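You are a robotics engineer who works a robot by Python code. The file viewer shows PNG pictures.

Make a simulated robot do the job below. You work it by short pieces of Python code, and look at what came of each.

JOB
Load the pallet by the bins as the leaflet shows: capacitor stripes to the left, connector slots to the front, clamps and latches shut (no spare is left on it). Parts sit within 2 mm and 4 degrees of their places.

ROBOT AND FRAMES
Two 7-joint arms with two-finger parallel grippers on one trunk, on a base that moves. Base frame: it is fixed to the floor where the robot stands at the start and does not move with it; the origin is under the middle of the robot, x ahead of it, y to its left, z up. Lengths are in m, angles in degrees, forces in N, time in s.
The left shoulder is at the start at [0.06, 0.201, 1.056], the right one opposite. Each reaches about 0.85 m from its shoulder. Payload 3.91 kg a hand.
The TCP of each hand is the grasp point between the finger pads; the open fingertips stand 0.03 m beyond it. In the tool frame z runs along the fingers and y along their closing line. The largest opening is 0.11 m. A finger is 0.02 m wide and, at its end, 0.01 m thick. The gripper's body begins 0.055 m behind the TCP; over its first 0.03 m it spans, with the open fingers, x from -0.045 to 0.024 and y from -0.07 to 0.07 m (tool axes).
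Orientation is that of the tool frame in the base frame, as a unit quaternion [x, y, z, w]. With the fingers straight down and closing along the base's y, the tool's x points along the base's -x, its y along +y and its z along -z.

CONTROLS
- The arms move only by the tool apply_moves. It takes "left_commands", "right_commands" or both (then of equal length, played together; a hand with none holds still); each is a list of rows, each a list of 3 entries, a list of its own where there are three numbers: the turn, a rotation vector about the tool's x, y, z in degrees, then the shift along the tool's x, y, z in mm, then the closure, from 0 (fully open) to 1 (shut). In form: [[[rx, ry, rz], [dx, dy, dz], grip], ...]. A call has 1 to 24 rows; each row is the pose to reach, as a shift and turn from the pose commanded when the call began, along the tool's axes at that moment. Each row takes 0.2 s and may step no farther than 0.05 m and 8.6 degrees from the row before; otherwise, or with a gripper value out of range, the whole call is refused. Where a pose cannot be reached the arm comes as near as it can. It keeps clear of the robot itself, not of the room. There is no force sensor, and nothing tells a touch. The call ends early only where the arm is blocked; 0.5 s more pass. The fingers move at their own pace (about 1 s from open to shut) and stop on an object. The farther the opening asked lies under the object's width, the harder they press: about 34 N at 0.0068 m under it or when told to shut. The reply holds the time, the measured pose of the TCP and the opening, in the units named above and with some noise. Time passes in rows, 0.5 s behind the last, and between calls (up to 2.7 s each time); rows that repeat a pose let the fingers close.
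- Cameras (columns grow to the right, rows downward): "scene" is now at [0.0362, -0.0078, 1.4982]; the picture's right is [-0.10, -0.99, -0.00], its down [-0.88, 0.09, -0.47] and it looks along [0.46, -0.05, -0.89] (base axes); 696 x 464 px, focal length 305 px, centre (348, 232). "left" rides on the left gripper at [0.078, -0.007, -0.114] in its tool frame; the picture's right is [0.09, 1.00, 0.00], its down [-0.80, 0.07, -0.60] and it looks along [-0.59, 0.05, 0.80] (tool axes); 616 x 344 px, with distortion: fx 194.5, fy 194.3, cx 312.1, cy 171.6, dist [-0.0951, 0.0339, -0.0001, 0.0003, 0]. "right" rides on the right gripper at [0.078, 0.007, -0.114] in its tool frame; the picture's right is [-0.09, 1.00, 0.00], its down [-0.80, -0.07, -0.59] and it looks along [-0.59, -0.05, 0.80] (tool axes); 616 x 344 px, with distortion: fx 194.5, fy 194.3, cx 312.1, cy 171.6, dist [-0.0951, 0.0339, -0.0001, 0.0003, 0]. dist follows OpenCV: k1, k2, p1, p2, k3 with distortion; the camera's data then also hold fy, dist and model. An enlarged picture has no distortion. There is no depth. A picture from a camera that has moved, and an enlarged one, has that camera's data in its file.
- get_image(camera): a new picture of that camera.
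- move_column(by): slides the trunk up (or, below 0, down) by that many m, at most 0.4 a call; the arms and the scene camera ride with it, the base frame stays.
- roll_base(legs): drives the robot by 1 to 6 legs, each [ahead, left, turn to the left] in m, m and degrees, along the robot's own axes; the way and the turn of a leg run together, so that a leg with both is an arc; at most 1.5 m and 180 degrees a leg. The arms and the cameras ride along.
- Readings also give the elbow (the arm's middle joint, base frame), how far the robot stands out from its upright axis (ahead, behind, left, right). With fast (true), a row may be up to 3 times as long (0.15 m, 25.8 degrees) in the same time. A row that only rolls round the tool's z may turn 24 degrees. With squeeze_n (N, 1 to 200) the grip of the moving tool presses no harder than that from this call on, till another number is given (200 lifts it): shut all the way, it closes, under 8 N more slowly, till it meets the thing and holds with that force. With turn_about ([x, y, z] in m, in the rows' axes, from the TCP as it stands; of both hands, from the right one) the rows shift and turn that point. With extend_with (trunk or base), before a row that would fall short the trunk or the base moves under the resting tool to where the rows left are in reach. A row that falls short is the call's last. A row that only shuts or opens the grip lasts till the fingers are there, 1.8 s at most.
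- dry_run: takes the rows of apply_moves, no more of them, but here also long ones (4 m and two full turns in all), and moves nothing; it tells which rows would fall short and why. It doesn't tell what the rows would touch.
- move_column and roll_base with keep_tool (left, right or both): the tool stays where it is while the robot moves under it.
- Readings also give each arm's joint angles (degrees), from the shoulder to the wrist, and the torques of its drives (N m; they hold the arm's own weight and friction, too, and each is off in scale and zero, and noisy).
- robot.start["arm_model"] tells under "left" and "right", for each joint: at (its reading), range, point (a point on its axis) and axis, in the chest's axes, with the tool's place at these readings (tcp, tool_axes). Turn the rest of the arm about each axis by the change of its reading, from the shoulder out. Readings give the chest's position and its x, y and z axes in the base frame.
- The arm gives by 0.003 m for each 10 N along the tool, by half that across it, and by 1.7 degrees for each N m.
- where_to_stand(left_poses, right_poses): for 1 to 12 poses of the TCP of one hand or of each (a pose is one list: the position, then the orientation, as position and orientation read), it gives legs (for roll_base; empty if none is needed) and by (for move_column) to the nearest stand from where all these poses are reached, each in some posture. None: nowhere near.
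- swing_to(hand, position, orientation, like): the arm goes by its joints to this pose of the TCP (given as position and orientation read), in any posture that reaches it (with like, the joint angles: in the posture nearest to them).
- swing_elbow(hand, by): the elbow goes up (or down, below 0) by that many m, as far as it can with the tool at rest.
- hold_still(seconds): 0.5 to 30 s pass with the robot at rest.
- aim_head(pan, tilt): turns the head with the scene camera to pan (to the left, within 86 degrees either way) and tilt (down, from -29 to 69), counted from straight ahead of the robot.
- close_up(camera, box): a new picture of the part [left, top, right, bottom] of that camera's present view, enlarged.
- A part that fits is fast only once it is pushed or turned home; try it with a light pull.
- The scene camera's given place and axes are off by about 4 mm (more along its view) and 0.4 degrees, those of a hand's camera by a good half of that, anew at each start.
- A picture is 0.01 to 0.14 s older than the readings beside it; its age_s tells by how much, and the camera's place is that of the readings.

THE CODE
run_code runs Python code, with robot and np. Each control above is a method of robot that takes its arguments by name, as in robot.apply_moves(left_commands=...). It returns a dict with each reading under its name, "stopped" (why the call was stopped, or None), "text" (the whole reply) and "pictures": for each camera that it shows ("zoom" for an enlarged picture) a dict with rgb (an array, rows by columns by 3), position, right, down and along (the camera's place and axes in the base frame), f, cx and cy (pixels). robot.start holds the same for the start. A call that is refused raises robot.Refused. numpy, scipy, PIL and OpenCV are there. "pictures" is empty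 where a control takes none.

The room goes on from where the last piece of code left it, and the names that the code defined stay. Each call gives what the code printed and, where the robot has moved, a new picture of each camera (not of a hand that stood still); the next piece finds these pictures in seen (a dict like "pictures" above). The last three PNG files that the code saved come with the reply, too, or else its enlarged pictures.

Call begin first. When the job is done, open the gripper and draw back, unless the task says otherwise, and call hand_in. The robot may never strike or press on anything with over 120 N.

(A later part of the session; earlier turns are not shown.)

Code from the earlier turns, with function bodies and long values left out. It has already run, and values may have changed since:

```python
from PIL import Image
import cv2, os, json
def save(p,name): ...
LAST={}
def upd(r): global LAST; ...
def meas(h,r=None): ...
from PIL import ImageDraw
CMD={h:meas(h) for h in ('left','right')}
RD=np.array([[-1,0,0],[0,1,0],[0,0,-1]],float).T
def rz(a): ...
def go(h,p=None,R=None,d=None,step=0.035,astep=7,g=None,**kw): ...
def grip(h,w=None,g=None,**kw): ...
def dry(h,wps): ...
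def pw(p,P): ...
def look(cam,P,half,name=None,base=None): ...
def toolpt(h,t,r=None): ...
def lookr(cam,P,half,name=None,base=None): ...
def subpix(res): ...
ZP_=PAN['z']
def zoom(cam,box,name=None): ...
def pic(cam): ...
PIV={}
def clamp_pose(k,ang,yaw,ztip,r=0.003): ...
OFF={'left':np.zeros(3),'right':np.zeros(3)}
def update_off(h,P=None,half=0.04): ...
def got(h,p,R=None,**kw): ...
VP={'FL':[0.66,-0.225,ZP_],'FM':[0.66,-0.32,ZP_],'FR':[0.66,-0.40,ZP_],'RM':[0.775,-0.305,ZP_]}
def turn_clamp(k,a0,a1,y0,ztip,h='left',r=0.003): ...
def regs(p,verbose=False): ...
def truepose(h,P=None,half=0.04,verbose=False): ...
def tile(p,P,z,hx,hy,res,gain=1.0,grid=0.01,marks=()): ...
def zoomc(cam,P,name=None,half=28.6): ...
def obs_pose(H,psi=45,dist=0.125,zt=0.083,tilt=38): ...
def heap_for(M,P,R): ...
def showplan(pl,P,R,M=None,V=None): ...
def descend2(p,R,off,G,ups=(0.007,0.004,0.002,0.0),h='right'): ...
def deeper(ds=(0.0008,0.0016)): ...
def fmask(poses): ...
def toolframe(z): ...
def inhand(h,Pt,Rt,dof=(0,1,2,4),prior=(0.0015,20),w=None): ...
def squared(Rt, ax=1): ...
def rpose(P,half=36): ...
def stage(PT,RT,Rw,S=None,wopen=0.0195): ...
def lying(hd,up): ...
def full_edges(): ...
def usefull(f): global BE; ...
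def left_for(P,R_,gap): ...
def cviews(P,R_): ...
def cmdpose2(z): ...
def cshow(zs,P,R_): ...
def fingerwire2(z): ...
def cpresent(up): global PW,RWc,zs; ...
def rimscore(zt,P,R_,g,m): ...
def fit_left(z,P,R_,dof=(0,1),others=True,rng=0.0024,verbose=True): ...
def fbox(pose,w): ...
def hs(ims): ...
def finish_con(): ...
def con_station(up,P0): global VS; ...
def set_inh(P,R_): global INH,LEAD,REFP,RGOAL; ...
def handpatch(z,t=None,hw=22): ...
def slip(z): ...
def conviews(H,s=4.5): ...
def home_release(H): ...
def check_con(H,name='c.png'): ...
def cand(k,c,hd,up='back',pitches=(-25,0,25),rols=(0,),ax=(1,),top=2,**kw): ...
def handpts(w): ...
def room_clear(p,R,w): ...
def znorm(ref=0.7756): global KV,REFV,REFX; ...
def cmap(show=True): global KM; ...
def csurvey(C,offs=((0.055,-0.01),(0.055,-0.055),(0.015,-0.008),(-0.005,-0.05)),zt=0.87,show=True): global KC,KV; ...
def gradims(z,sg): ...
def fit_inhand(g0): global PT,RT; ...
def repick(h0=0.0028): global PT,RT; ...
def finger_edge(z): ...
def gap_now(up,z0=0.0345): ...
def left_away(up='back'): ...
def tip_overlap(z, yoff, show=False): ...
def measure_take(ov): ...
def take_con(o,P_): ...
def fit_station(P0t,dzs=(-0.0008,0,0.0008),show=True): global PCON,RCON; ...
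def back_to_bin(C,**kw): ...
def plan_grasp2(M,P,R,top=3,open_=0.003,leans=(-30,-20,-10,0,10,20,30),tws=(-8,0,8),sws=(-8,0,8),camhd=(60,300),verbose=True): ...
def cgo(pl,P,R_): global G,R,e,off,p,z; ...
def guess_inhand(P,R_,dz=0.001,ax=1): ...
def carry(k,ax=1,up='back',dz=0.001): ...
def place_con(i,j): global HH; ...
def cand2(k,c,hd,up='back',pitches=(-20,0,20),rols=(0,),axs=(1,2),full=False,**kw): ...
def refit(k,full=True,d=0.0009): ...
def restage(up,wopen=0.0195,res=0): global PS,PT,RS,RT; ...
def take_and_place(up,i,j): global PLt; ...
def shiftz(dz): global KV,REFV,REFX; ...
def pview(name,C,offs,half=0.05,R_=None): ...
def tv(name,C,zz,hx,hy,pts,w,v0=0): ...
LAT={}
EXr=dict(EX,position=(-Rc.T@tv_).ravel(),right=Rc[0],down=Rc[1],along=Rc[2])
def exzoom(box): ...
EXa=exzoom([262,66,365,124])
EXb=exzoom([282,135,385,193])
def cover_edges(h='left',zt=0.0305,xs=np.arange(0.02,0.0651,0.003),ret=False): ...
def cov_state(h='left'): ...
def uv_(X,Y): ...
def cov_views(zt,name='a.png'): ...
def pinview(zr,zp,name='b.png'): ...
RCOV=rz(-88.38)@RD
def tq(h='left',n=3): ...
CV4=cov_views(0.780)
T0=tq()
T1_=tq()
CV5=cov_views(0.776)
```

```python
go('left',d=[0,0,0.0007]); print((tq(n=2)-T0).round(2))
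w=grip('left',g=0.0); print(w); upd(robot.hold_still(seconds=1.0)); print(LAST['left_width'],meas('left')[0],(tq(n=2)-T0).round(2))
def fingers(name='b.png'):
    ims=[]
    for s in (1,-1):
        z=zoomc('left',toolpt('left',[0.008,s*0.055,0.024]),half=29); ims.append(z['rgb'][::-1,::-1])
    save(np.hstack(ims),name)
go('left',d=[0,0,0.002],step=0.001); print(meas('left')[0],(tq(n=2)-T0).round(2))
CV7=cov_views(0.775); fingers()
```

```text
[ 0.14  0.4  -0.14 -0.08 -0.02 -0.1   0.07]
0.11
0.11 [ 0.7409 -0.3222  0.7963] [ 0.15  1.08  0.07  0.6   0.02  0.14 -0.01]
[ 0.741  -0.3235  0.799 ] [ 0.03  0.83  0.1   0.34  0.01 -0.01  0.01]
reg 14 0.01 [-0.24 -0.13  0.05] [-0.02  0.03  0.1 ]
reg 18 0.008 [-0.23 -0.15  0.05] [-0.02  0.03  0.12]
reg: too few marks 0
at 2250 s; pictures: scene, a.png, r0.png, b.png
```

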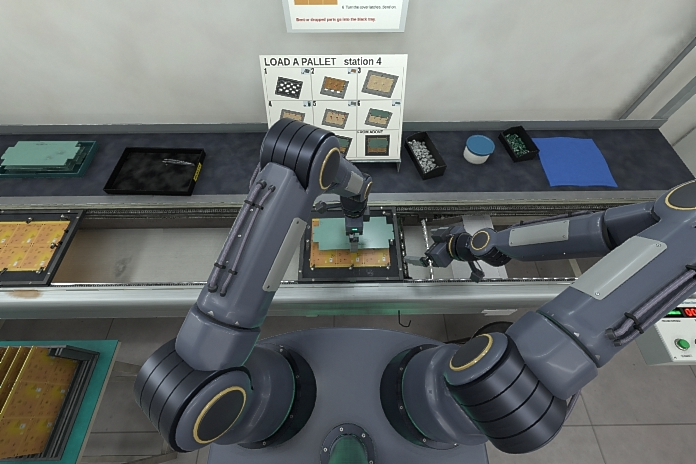

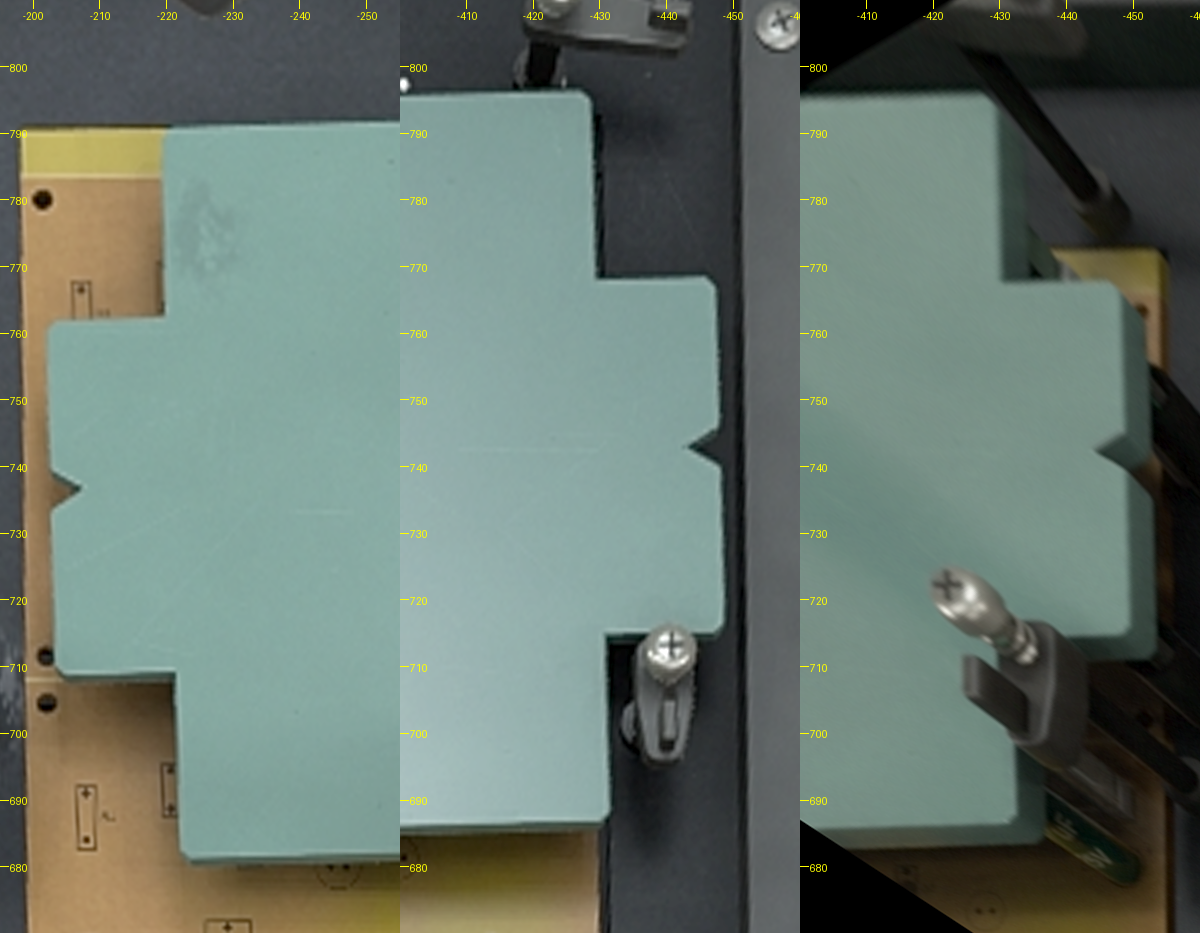

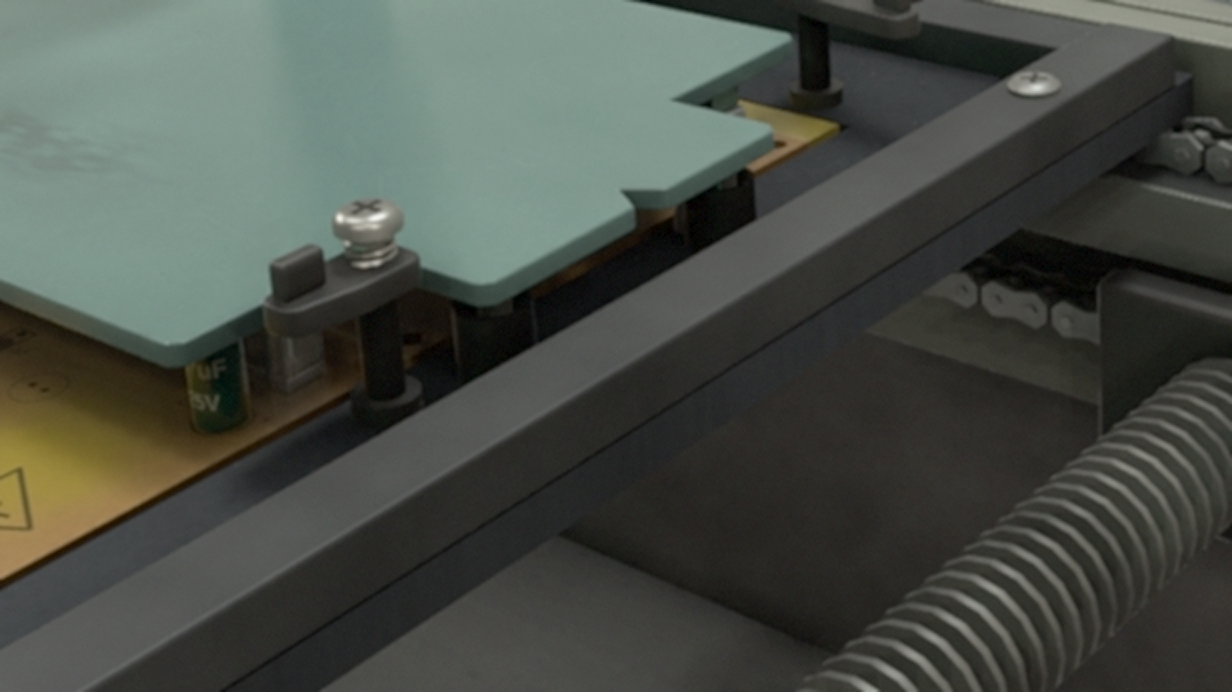

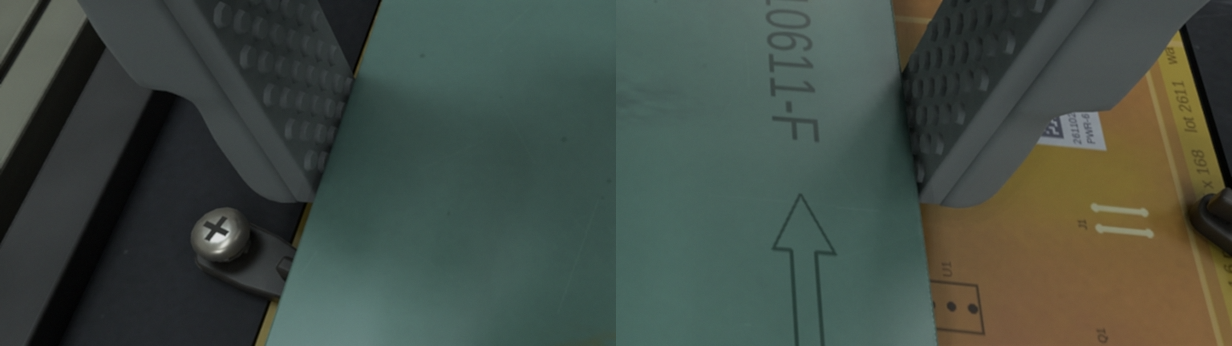

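```python
def covshot():
    zs=zoomc('scene',[0.725,-0.24,0.765],half=39); zs=regs(zs)
    return tile(zs,[0.738,-0.215],0.7745,0.04,0.02,0.0001,grid=None).astype(np.float32)[...,1]
def shift(a,b):
    t=a[350:450,110:200]; s=subpix(cv2.matchTemplate(b[300:500,60:250],t,cv2.TM_CCOEFF_NORMED)); return np.round([(50-s[1])*0.1,(50-s[0])*0.1,s[2]],2)
c0=covshot()
for i in range(4):
    go('left',d=[0,0,0.002],step=0.001); print(meas('left')[0].round(4),(tq(n=1)-T0).round(2),shift(c0,covshot()))
    if abs(shift(c0,covshot())[:2]).max()>0.7: break
CV8=cov_views(0.7745); fingers()
```

```text
[ 0.7404 -0.3221  0.801 ] [ 0.23  0.51 -0.01  0.26  0.    0.03  0.01] [-0.09  0.06  0.97]
[ 0.7407 -0.3235  0.8017] [ 0.36  0.85 -0.04  0.26 -0.01  0.01  0.01] [-0.14  0.29  0.97]
[ 0.7387 -0.3242  0.805 ] [0.21 1.02 0.23 0.5  0.01 0.09 0.01] [-0.1   0.09  0.97]
[ 0.7414 -0.3231  0.8066] [ 0.26  0.67  0.02  0.44 -0.01 -0.   -0.01] [-0.1   0.08  0.98]
reg 14 0.01 [-0.23 -0.1   0.04] [-0.02  0.02  0.11]
reg 18 0.009 [-0.26 -0.11  0.06] [-0.02  0.02  0.12]
reg: too few marks 0
at 2255 s; pictures: scene, left, a.png, r0.png, b.png
```

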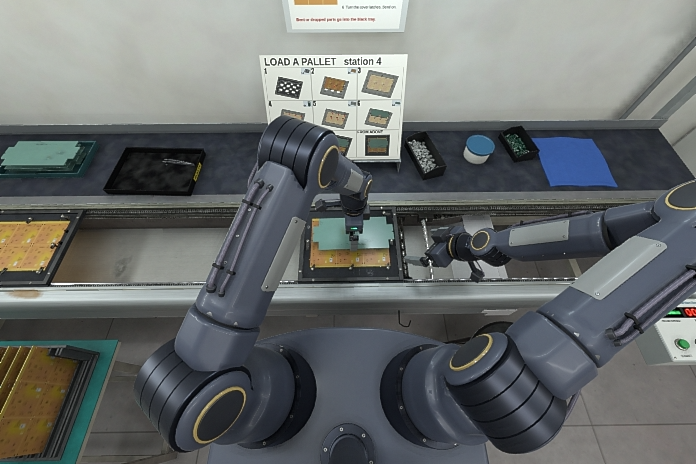

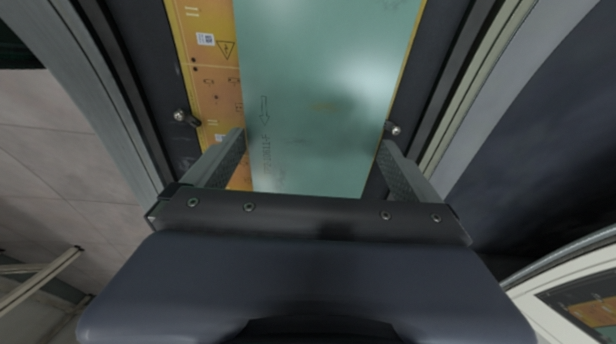

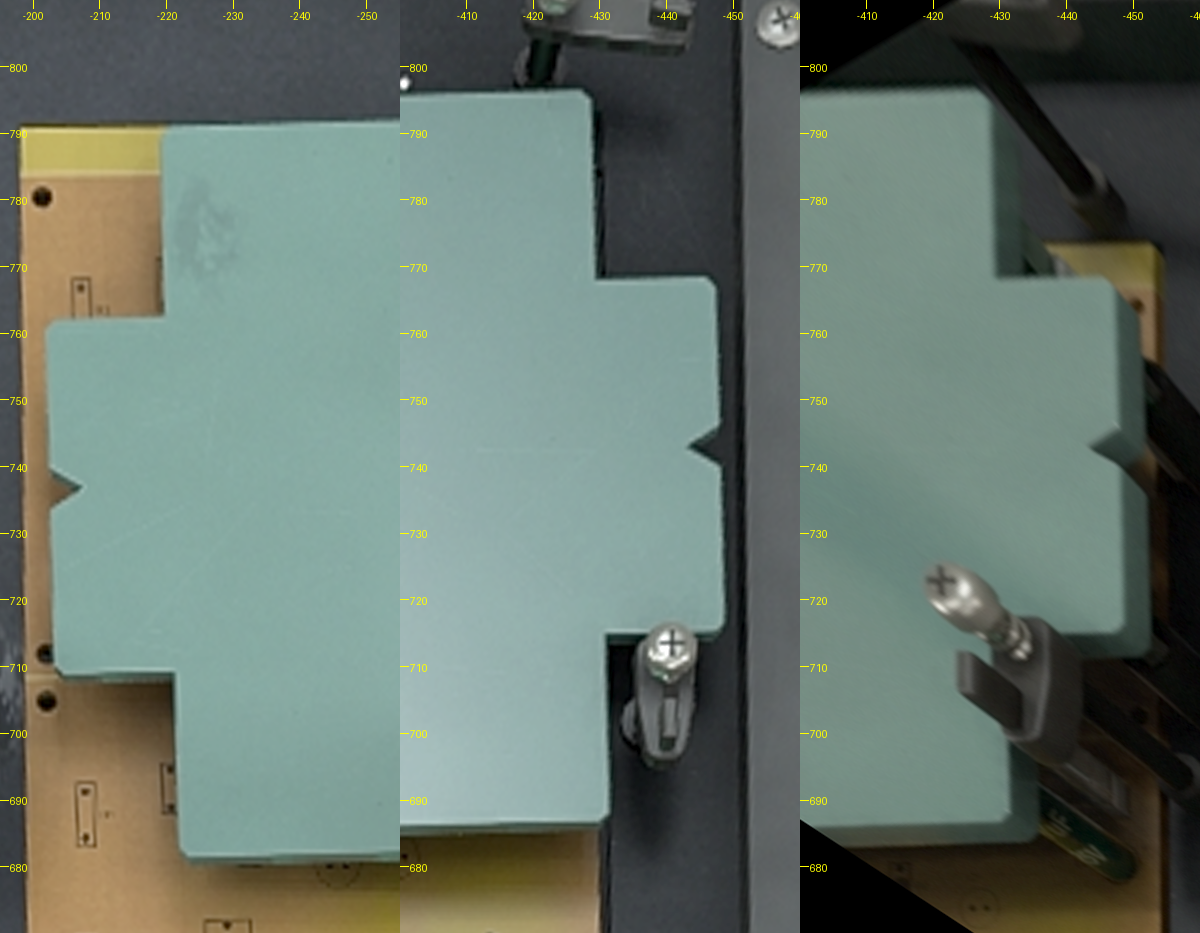

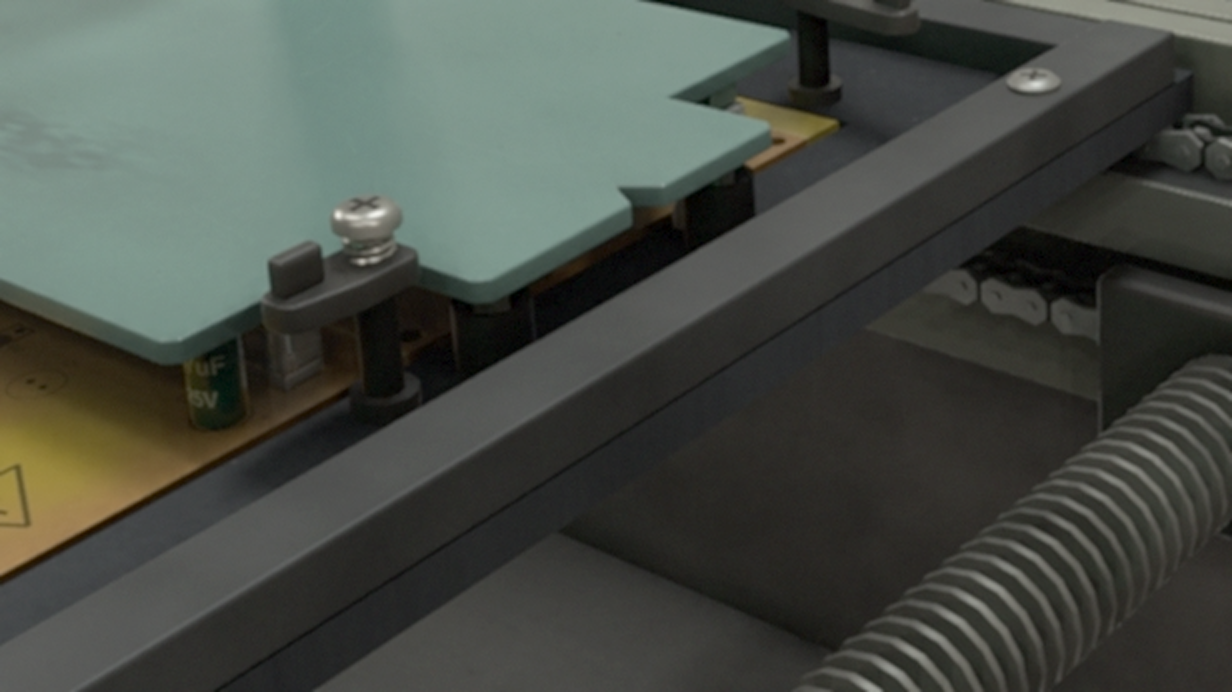

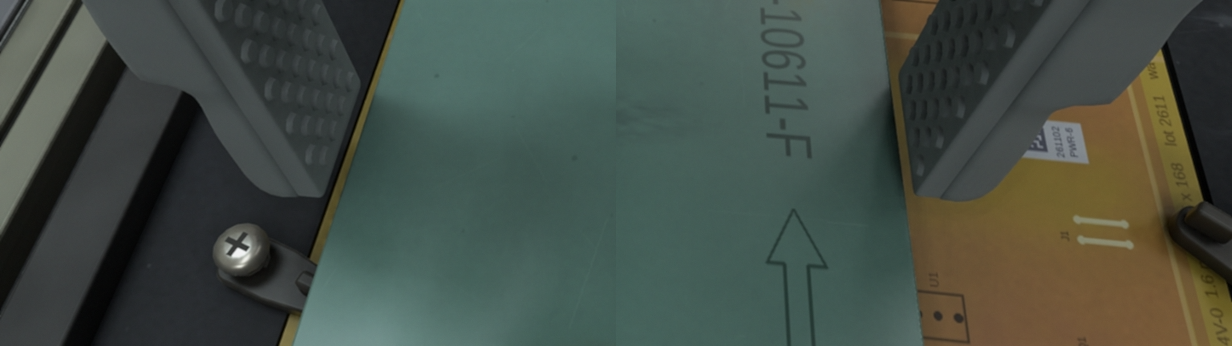

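```python
go('left',d=[0,0,0.02],step=0.005); go('left',d=[0,0,0.06],step=0.02)
print(LAST['left_joint angles'],LAST['right_joint angles'])
print([j['range'] for j in robot.start['arm_model']['left']['joints']] if 'joints' in robot.start['arm_model']['left'] else robot.start['arm_model']['left'])
go('left',[0.68,-0.05,0.95],step=0.03)
ps=pic('scene')
z=zoom('scene',[262,54,410,168],'a.png')
z=zoom('scene',[300,126,410,164],'b.png')
z=regs(zoomc('scene',[0.715,-0.315,0.76],half=42),verbose=True)
save(tile(z,[0.715,-0.315],0.779,0.135,0.16,0.00025,gain=1.3),'c.png')
```

```text
[-35.7, 65.9, -19.6, 81.6, 0.0, 42.8, -61.8] [47.5, 52.5, 23.4, 120.6, -23.3, -7.8, -62.2]
{'at': [-21.35, 30.9, -2.11, 84.85, -18.72, 72.09, 26.5], 'range': [[-129.0, 129.0], [-84.0, 118.0], [-147.0, 147.0], [2.0, 152.0], [-164.0, 164.0], [-115.0, 115.0], [-172.0, 172.0]], 'point': [[0.0589, 0.147, -0.151], [0.0587, 0.2023, 0.0001], [0.1071, 0.2144, 0.0884], [0.22, 0.2427, 0.2944], [0.3051, 0.2002, 0.2639], [0.4858, 0.1101, 0.199], [0.4859, 0.11, 0.129]], 'axis': [[-0.0012, 0.3437, 0.9391], [0.3645, 0.8746, -0.3197], [-0.4773, -0.1193, -0.8706], [0.3349, 0.8913, -0.3057], [-0.852, 0.425, 0.3058], [0.4463, 0.8949, -0.0002], [-0.0015, 0.001, 1.0]], 'slides': [False, False, False, False, False, False, False], 'tcp': [0.4861, 0.1099, -0.006], 'tool_axes': [[-1.0, 0.0, -0.0015], [0.0, 1.0, -0.001], [0.0015, -0.001, -1.0]]}
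reg 19 0.007 [-0.28 -0.1   0.08] [-0.02  0.02  0.12]
at 2260 s; pictures: scene, left, a.png, b.png, c.png
```

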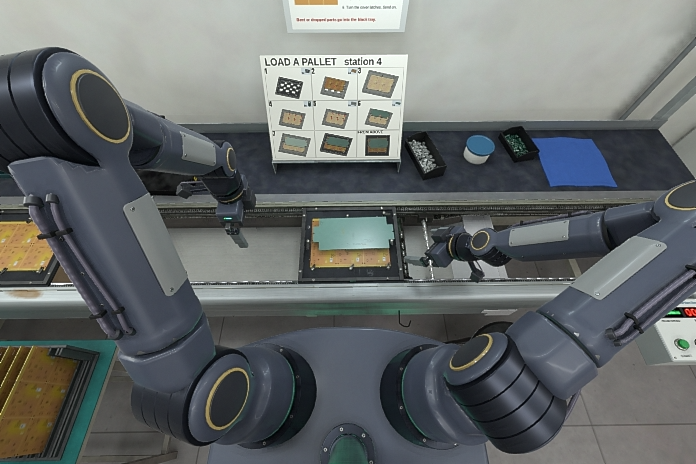

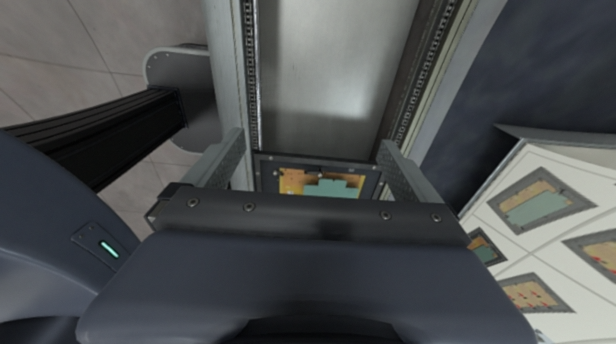

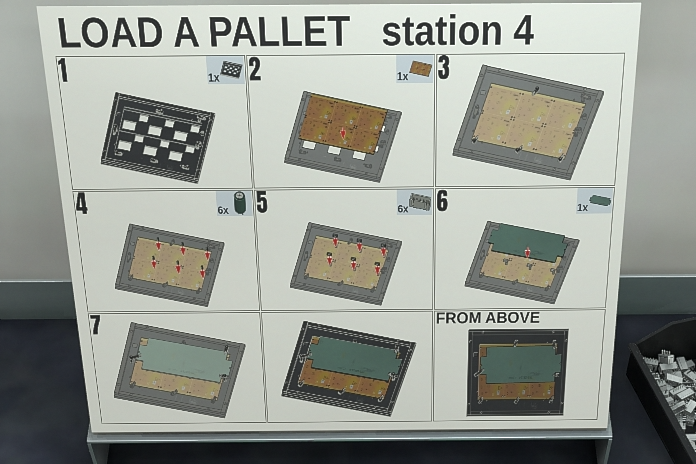

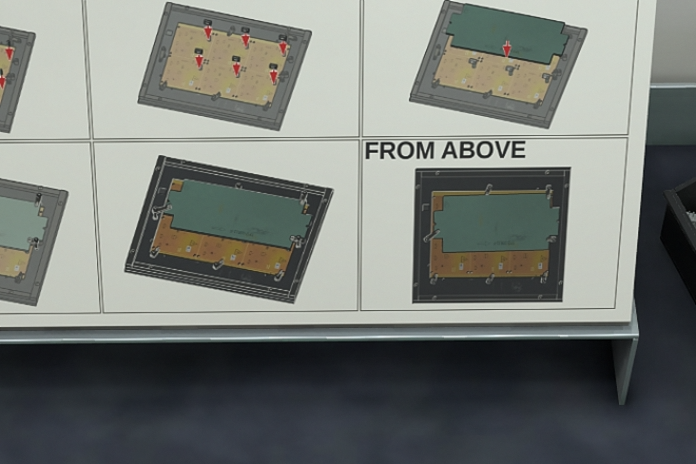

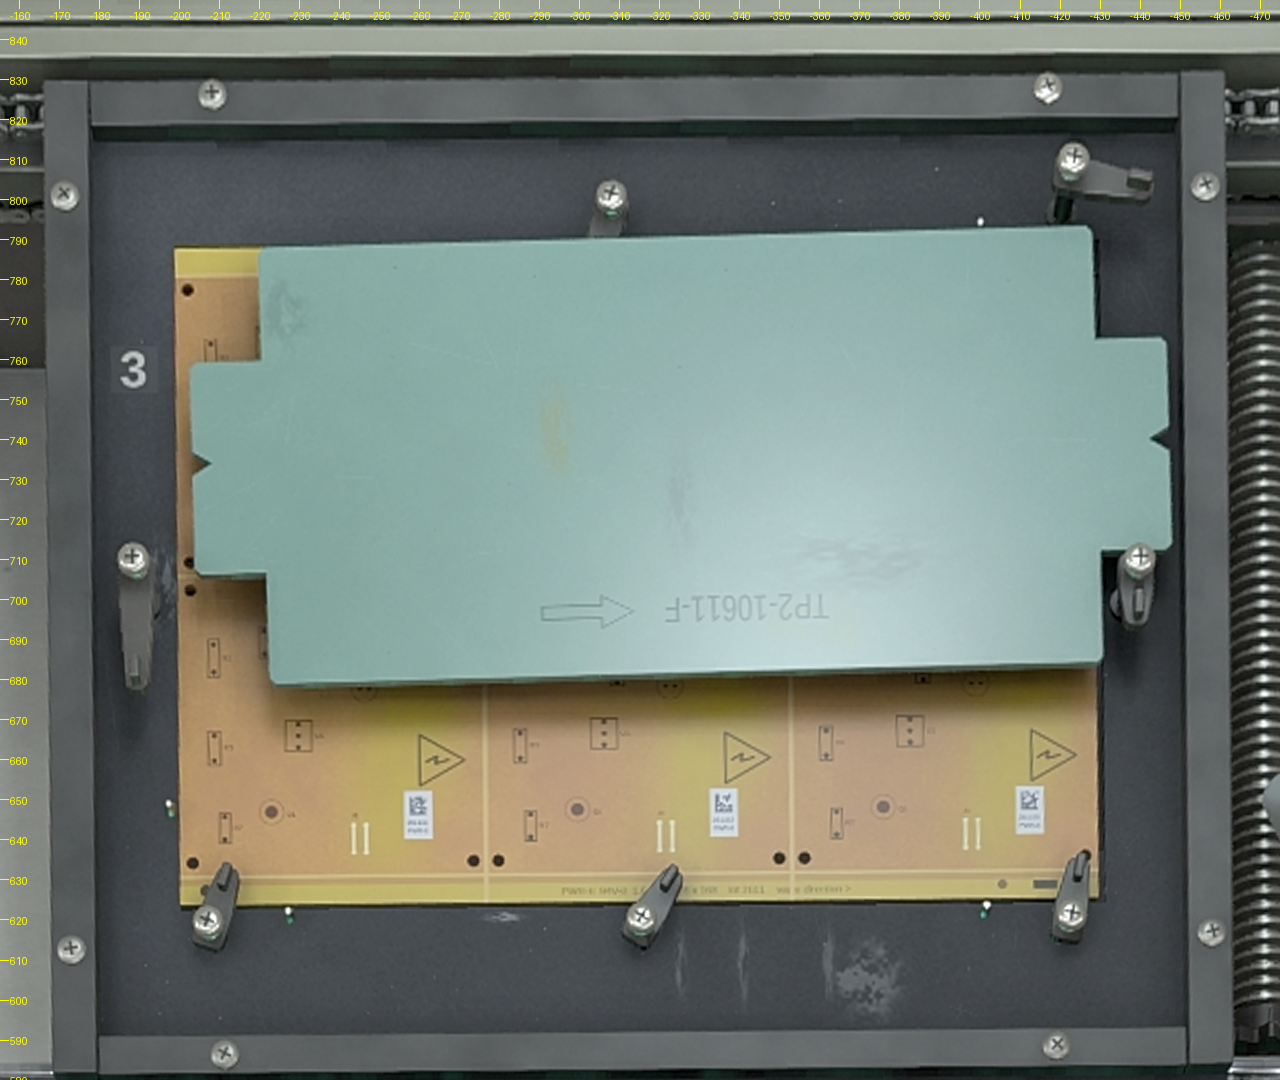

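```python
PIV['L']=LAT['Lscrew']; PIV['R']=LAT['Rscrew']; PIV['RR']=LAT['RRscrew']
SH={'L':-55,'R':90,'RR':180}
def latview(v,k,zz,ang=None,res=0.0001,hw=0.02,gain=1.6):
    a=np.radians(SH[k] if ang is None else ang); L_={'L':0.03,'R':0.014,'RR':0.021}[k]
    c=PIV[k][:2]+0.5*L_*np.array([np.cos(a),np.sin(a)])
    im=Image.fromarray(tile(v,c,zz,hw,hw,res,gain=gain)); D=ImageDraw.Draw(im)
    f=lambda p:((c[1]+hw-p[1])/res,(c[0]+hw-p[0])/res)
    D.line([f(PIV[k]),f(PIV[k][:2]+(L_+0.003)*np.array([np.cos(a),np.sin(a)]))],fill=(255,0,255))
    return np.array(im)
rows=[]
for zz in (0.779,0.7825):
    r_=[]
    for k in ('L','R','RR'):
        best=None
        for v in (EXa,EXb,EXr):
            uv=pw(v,PIV[k]); 
            if 10<uv[0]<v['rgb'].shape[1]-10 and 10<uv[1]<v['rgb'].shape[0]-10: best=v; break
        r_.append(latview(best,k,zz))
    rows.append(np.hstack(r_))
save(np.vstack(rows),'a.png')
```

```text
at 2260 s; pictures: a.png
```

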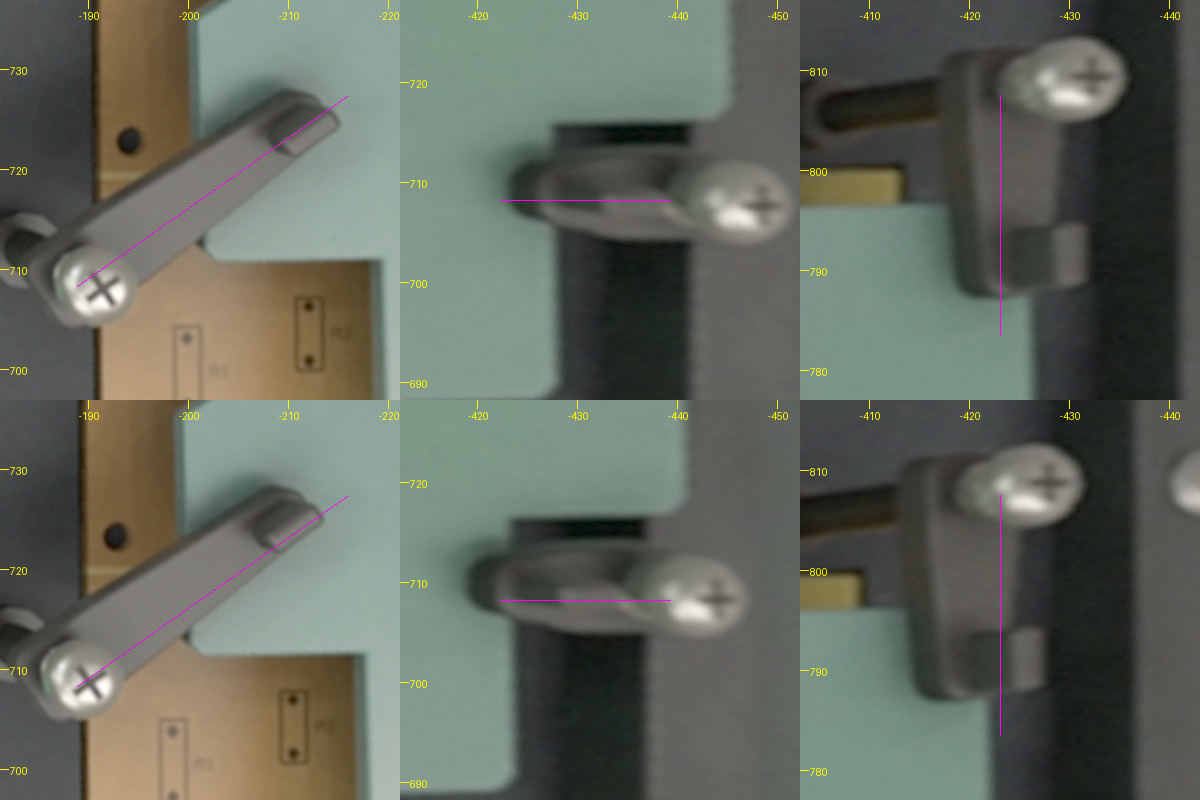

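```python
SH={'L':-53,'R':89,'RR':182}
p,R=obs_pose(np.array([0.74,-0.43,0.777]),psi=75,dist=0.20,zt=0.085)
print(dry('right',[(p,R)])); go('right',p,R,step=0.02,astep=5)
wp=[clamp_pose('L',180,0,0.85),clamp_pose('L',180,0,0.7762)]+[clamp_pose('L',180+a,a,0.7762) for a in (45,90,130)]
print(dry('left',wp))
grip('left',0.016)
p,R=clamp_pose('L',180.4,0.4,0.85); got('left',p,R,step=0.025)
p,R=clamp_pose('L',180.4,0.4,0.80); got('left',p,R,step=0.015)
VP['L']=np.array([0.66,-0.235,ZP_])
pt,Rt,z=update_off('left',VP['L']); print(z['reg'],(pt-p)*1000,OFF['left']*1000,LAST['left_joint angles'])
save(z['rgb'][::-1,::-1],'a.png')
```

```text
every row is in reach
every row is in reach
10 [ 0.0506  2.0515 -1.7352] [-0.6125 -0.1012 -0.7021] [-31.7, 67.1, -35.5, 98.4, 28.5, 27.7, -10.8]
at 2267 s; pictures: scene, right, left, a.png
```

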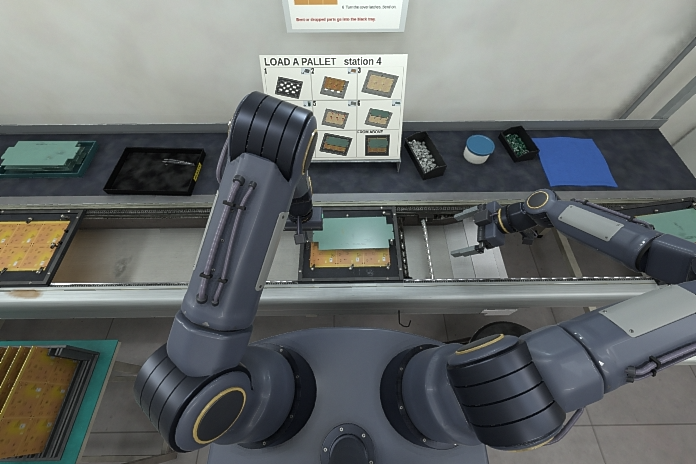

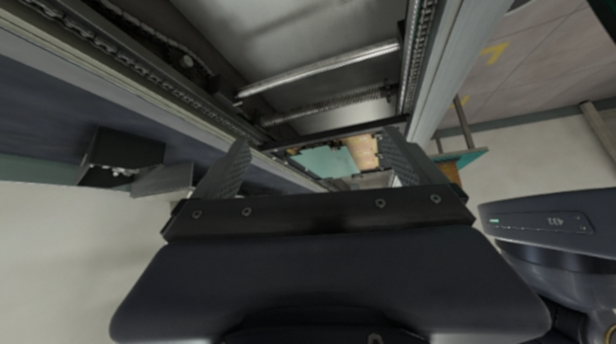

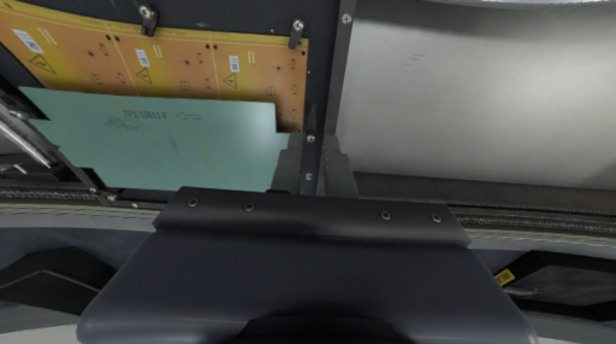

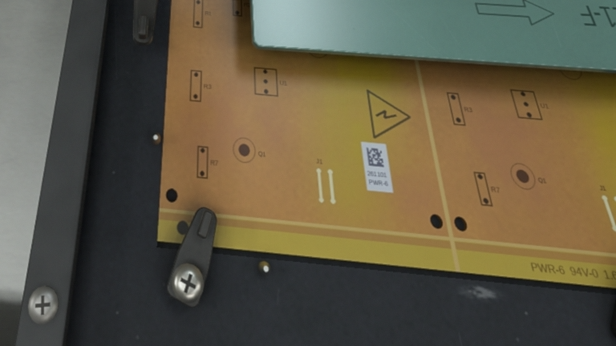

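```python
ZL_=0.7763
p,R=clamp_pose('L',180.4,0.4,0.788); got('left',p,R,step=0.006)
pt,Rt,z=update_off('left',VP['L']); print(z['reg'],(pt-p)*1000)
got('left',p,R); pt,Rt,z=update_off('left',VP['L']); print(z['reg'],(pt-p)*1000)
T0=tq(n=2)
p,R=clamp_pose('L',180.4,0.4,0.778); got('left',p,R,step=0.003)
pt,Rt,z=update_off('left',VP['L']); print(z['reg'],(pt-p)*1000,(tq(n=2)-T0).round(2))
z=lookr('left',toolpt('left',[0.005,0,0.03]),0.022,'a.png')
zr=zoomc('right',PIV['L'],'b.png',half=15)
```

```text
10 [ 0.6198 -1.0747  0.4993]
10 [ 0.1587  0.392  -0.3444]
10 [-0.6029 -0.5498  1.0711] [-0.02 -0.21  0.2   0.03  0.   -0.    0.01]
at 2272 s; pictures: scene, left, a.png, b.png
```

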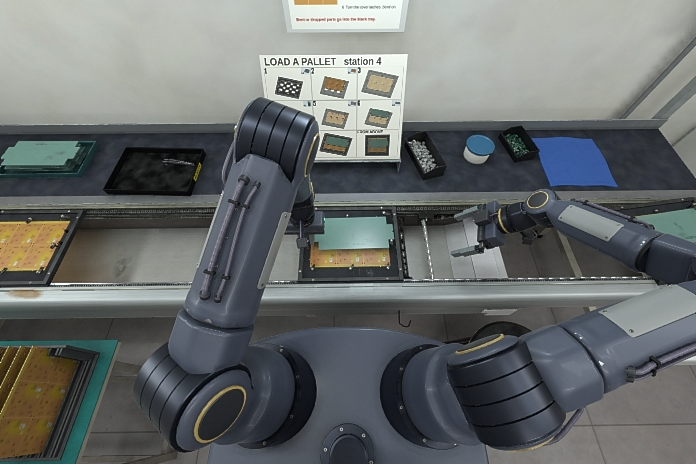

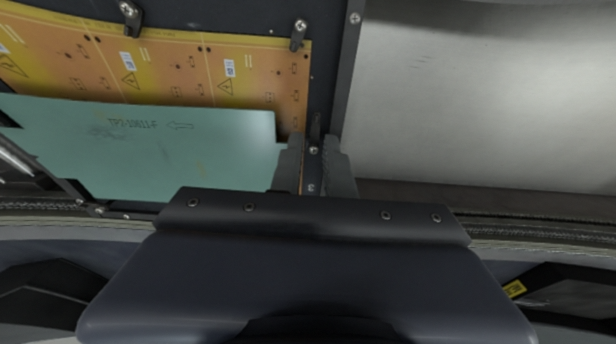

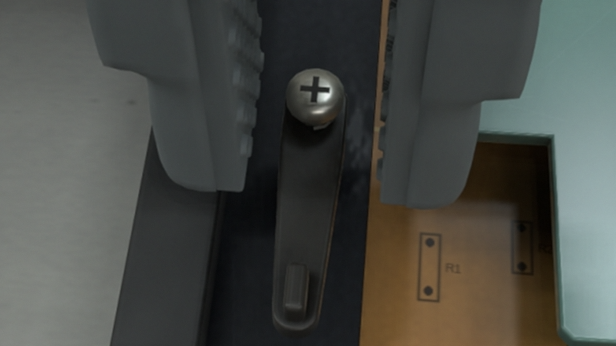

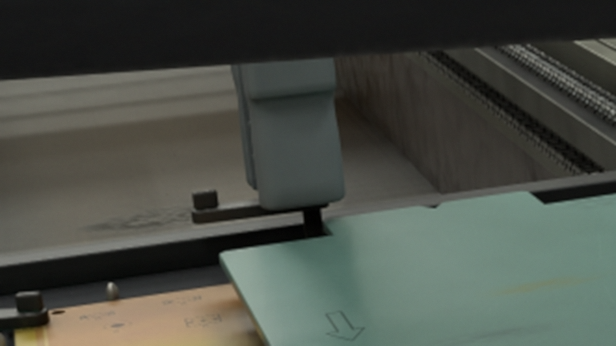

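```python
p,R=clamp_pose('L',180.4,0.4,ZL_); got('left',p,R,step=0.002)
pt,Rt,z=update_off('left',VP['L']); print(z['reg'],(pt-p)*1000,(tq(n=2)-T0).round(2))
w=grip('left',0.004,squeeze_n=15); print('w',w)
assert 0.007<w<0.0095
turn_clamp('L',180.4,220.4,0.4,ZL_)
p,R=clamp_pose('L',220.4,40.4,ZL_)
pt,Rt,z=truepose('left',VP['L']); print(z['reg'],(pt-p)*1000,tq(n=2).round(2),T0.round(2),LAST['left_width'])
z=lookr('left',toolpt('left',[0.012,0,0.03]),0.022,'a.png')
zr=zoomc('right',PIV['L'],'b.png',half=15)
```

```text
10 [ 0.0514  0.0628 -0.6819] [-0.15 -0.38  0.06  0.06  0.01 -0.01 -0.02]
w 0.0084
6 [-0.5398 -0.0685 -0.2457] [ -4.66 -14.8   -2.45  -0.76  -0.2    0.1   -0.16] [ -5.05 -14.52  -1.22  -1.6   -0.02   0.03  -0.14] 0.0084
at 2278 s; pictures: scene, left, a.png, b.png
```

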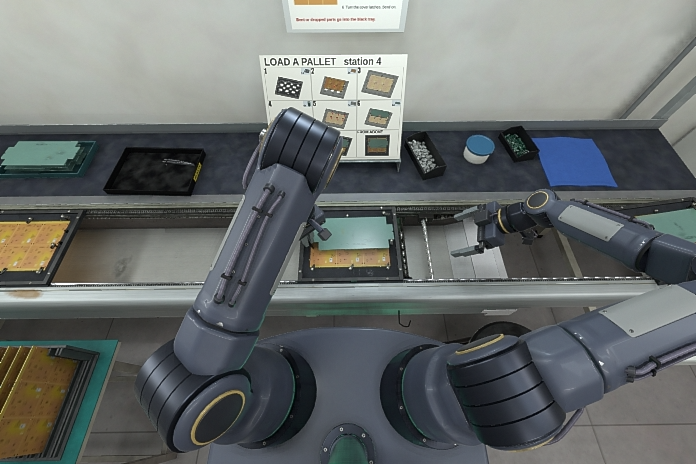

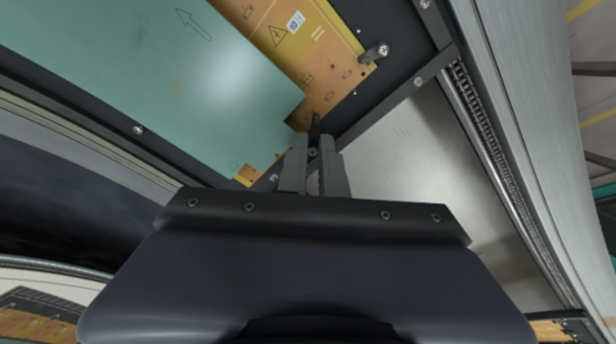

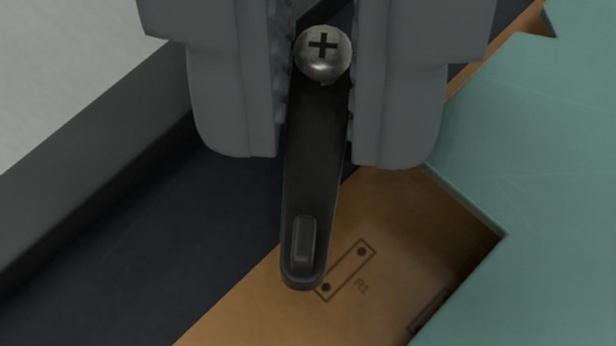

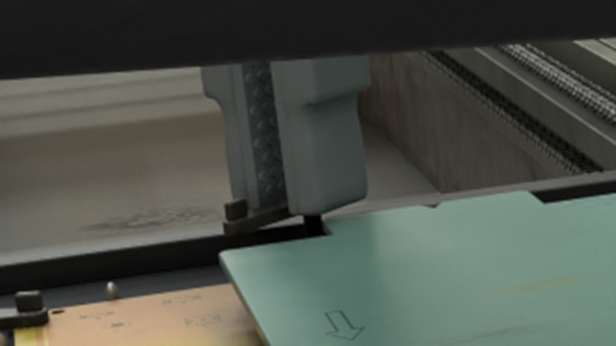

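```python
OFF['left']=OFF['left']+np.array([-0.0003,0,-0.0003])
turn_clamp('L',220.4,255.4,40.4,ZL_)
print(tq(n=1).round(2))
za=lookr('left',toolpt('left',[0.012,0,0.03]),0.022)
turn_clamp('L',255.4,272.4,75.4,ZL_)
print(tq(n=1).round(2),LAST['left_width'])
zb=lookr('left',toolpt('left',[0.012,0,0.03]),0.022)
save(np.hstack([za['rgb'][::-1,::-1],zb['rgb'][::-1,::-1]]),'a.png')
zr=zoomc('right',PIV['L'],'b.png',half=15)
```

```text
[ -4.5  -14.75  -2.11  -0.97  -0.02   0.11  -0.19]
[ -4.88 -15.31  -3.34  -0.94  -0.08  -0.09  -0.17] 0.0084
at 2282 s; pictures: scene, left, a.png, b.png
```

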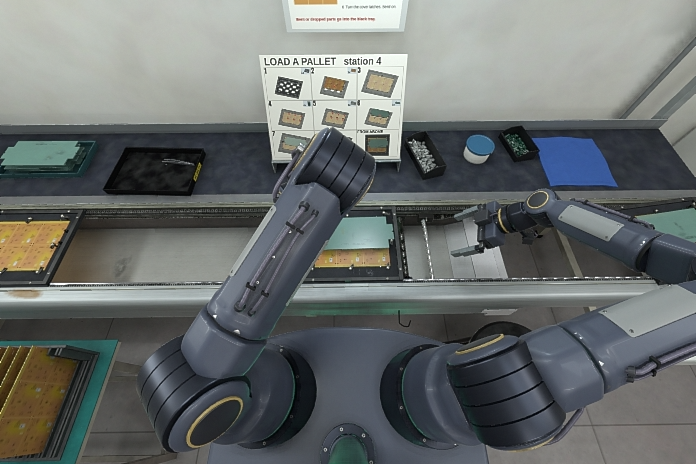

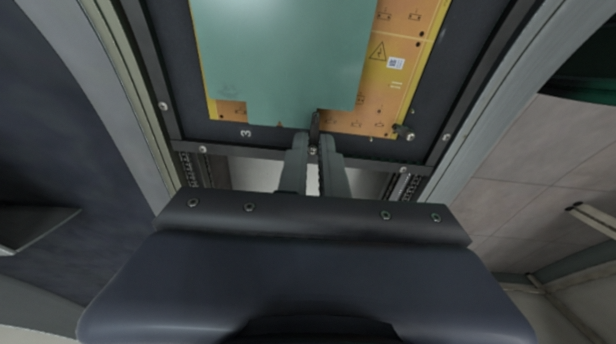

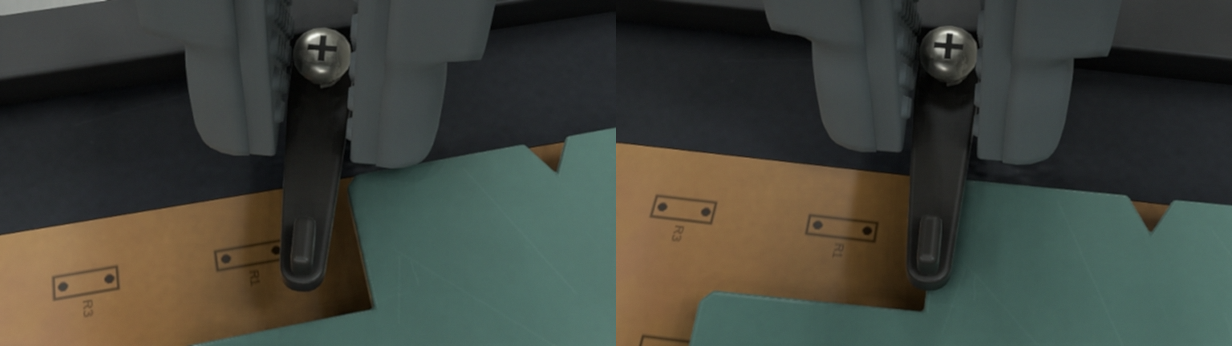

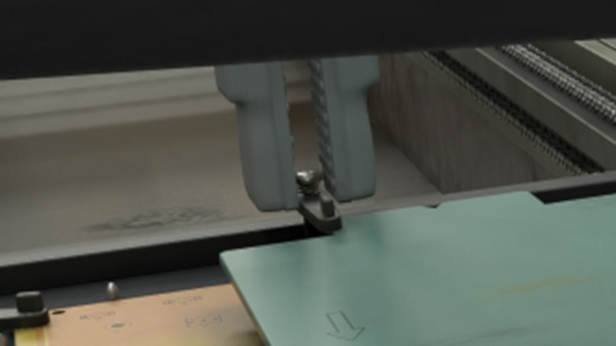

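```python
turn_clamp('L',272.4,297.4,92.4,ZL_); print(tq(n=1).round(2),LAST['left_width'])
turn_clamp('L',297.4,307.4,117.4,ZL_); print(tq(n=1).round(2),LAST['left_width'],LAST['left_joint angles'])
zb=regs(look('left',[0.68,-0.23,0.77],0.045),verbose=True)
save(np.hstack([latview(zb,'L',0.779),latview(zb,'L',0.7825)]),'a.png')
```

```text
[ -4.5  -14.02  -3.13  -0.13  -0.17   0.12  -0.18] 0.0084
[ -4.52 -13.8   -3.24  -0.43  -0.12   0.04  -0.17] 0.0084 [-43.1, 82.6, -54.9, 96.0, 65.3, 40.8, 92.2]
reg 11 0.034 [-0.86 -1.57  0.59] [-0.03 -0.15  0.04]
at 2285 s; pictures: scene, left, a.png
```

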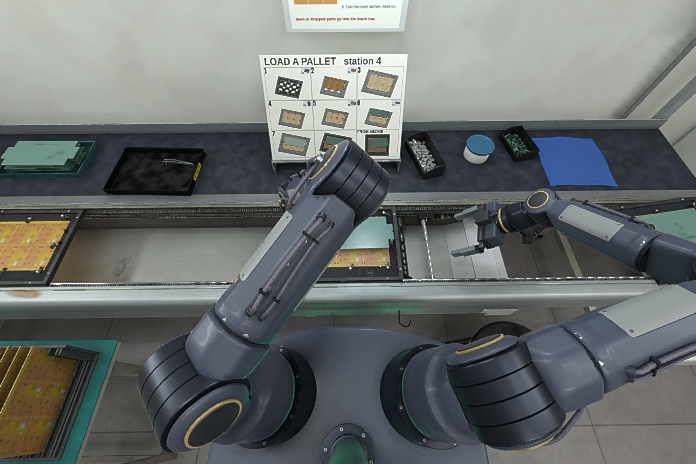

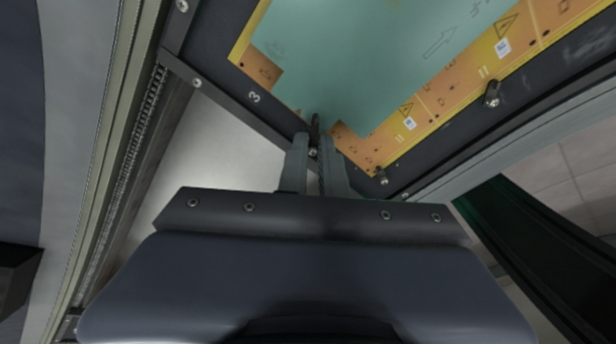

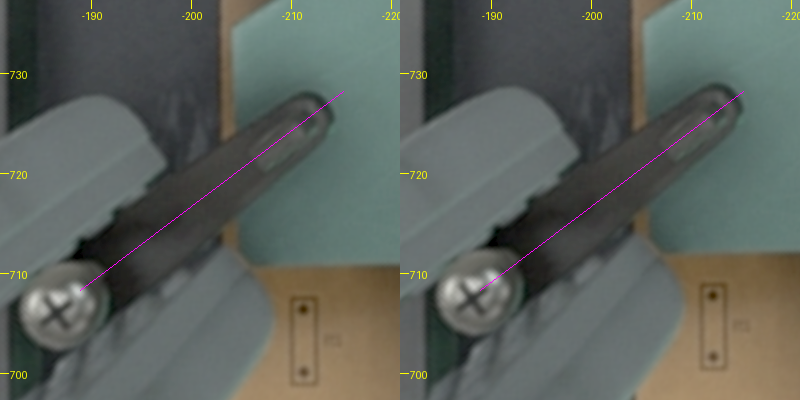

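```python
grip('left',0.016); go('left',d=[0,0,0.02],step=0.006); go('left',d=[0,0,0.04],step=0.02)
wp=[clamp_pose('R',180,0,0.84),clamp_pose('R',180,0,0.7762)]+[clamp_pose('R',180-a,-a,0.7762) for a in (45,93)]
print(dry('left',wp))
p,R=clamp_pose('R',180.5,0.5,0.84); got('left',p,R,step=0.025)
p,R=clamp_pose('R',180.5,0.5,0.80); got('left',p,R,step=0.015)
VP['R']=np.array([0.66,-0.40,ZP_])
pt,Rt,z=update_off('left',VP['R']); print(z['reg'],(pt-p)*1000,OFF['left']*1000,LAST['left_joint angles'])
save(z['rgb'][::-1,::-1],'a.png')
```

```text
left hand would fall short: row 4 (row 4: joint 7 at its end (1 is at the shoulder); short by 0.001 m and 98.0 degrees; another posture of the arm reaches the last pose; with extend_with the robot looks for a place from which the rows are in reach)
9 [-2.1829 -0.0368  0.4563] [-2.8684 -1.3076 -0.0016] [-54.4, 85.3, -35.3, 70.1, 30.1, 46.5, 22.3]
at 2293 s; pictures: scene, left, a.png
```

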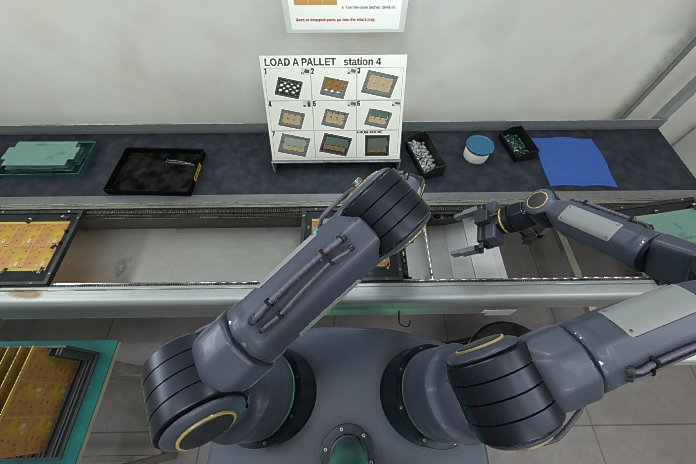

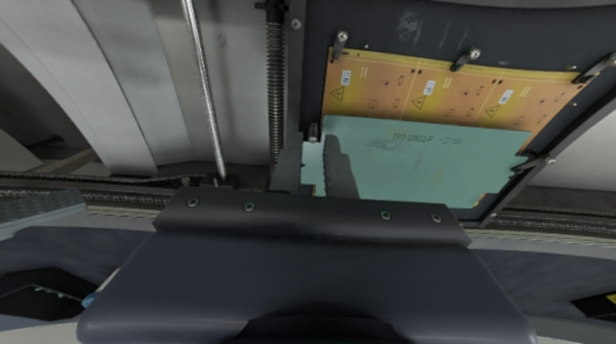

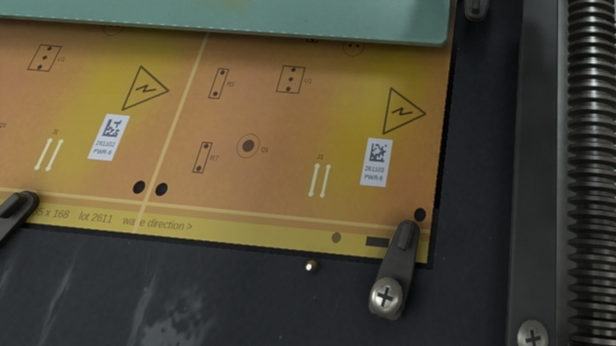

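```python
wp=[clamp_pose('R',180,0,0.7762)]+[clamp_pose('R',180-a,-a,0.7762) for a in (45,95)]
t=dry('left',wp); print(t); assert 'every row' in t
p,R=clamp_pose('R',180.5,0.5,0.788); got('left',p,R,step=0.006)
pt,Rt,z=update_off('left',VP['R']); print(z['reg'],(pt-p)*1000)
got('left',p,R); pt,Rt,z=update_off('left',VP['R']); print(z['reg'],(pt-p)*1000)
T0=tq(n=2)
p,R=clamp_pose('R',180.5,0.5,0.778); got('left',p,R,step=0.003)
pt,Rt,z=update_off('left',VP['R']); print(z['reg'],(pt-p)*1000,(tq(n=2)-T0).round(2))
z=lookr('left',toolpt('left',[0.005,0,0.03]),0.022,'a.png')
zr=zoomc('right',PIV['R'],'b.png',half=20)
```

```text
every row is in reach
9 [ 0.357  -0.3676  0.7241]
9 [ 0.2528 -0.0999 -0.0664]
9 [-0.4003 -0.1367 -0.7854] [ 0.22 -0.16  0.12  0.03 -0.    0.02  0.  ]
at 2297 s; pictures: scene, left, a.png, b.png
```

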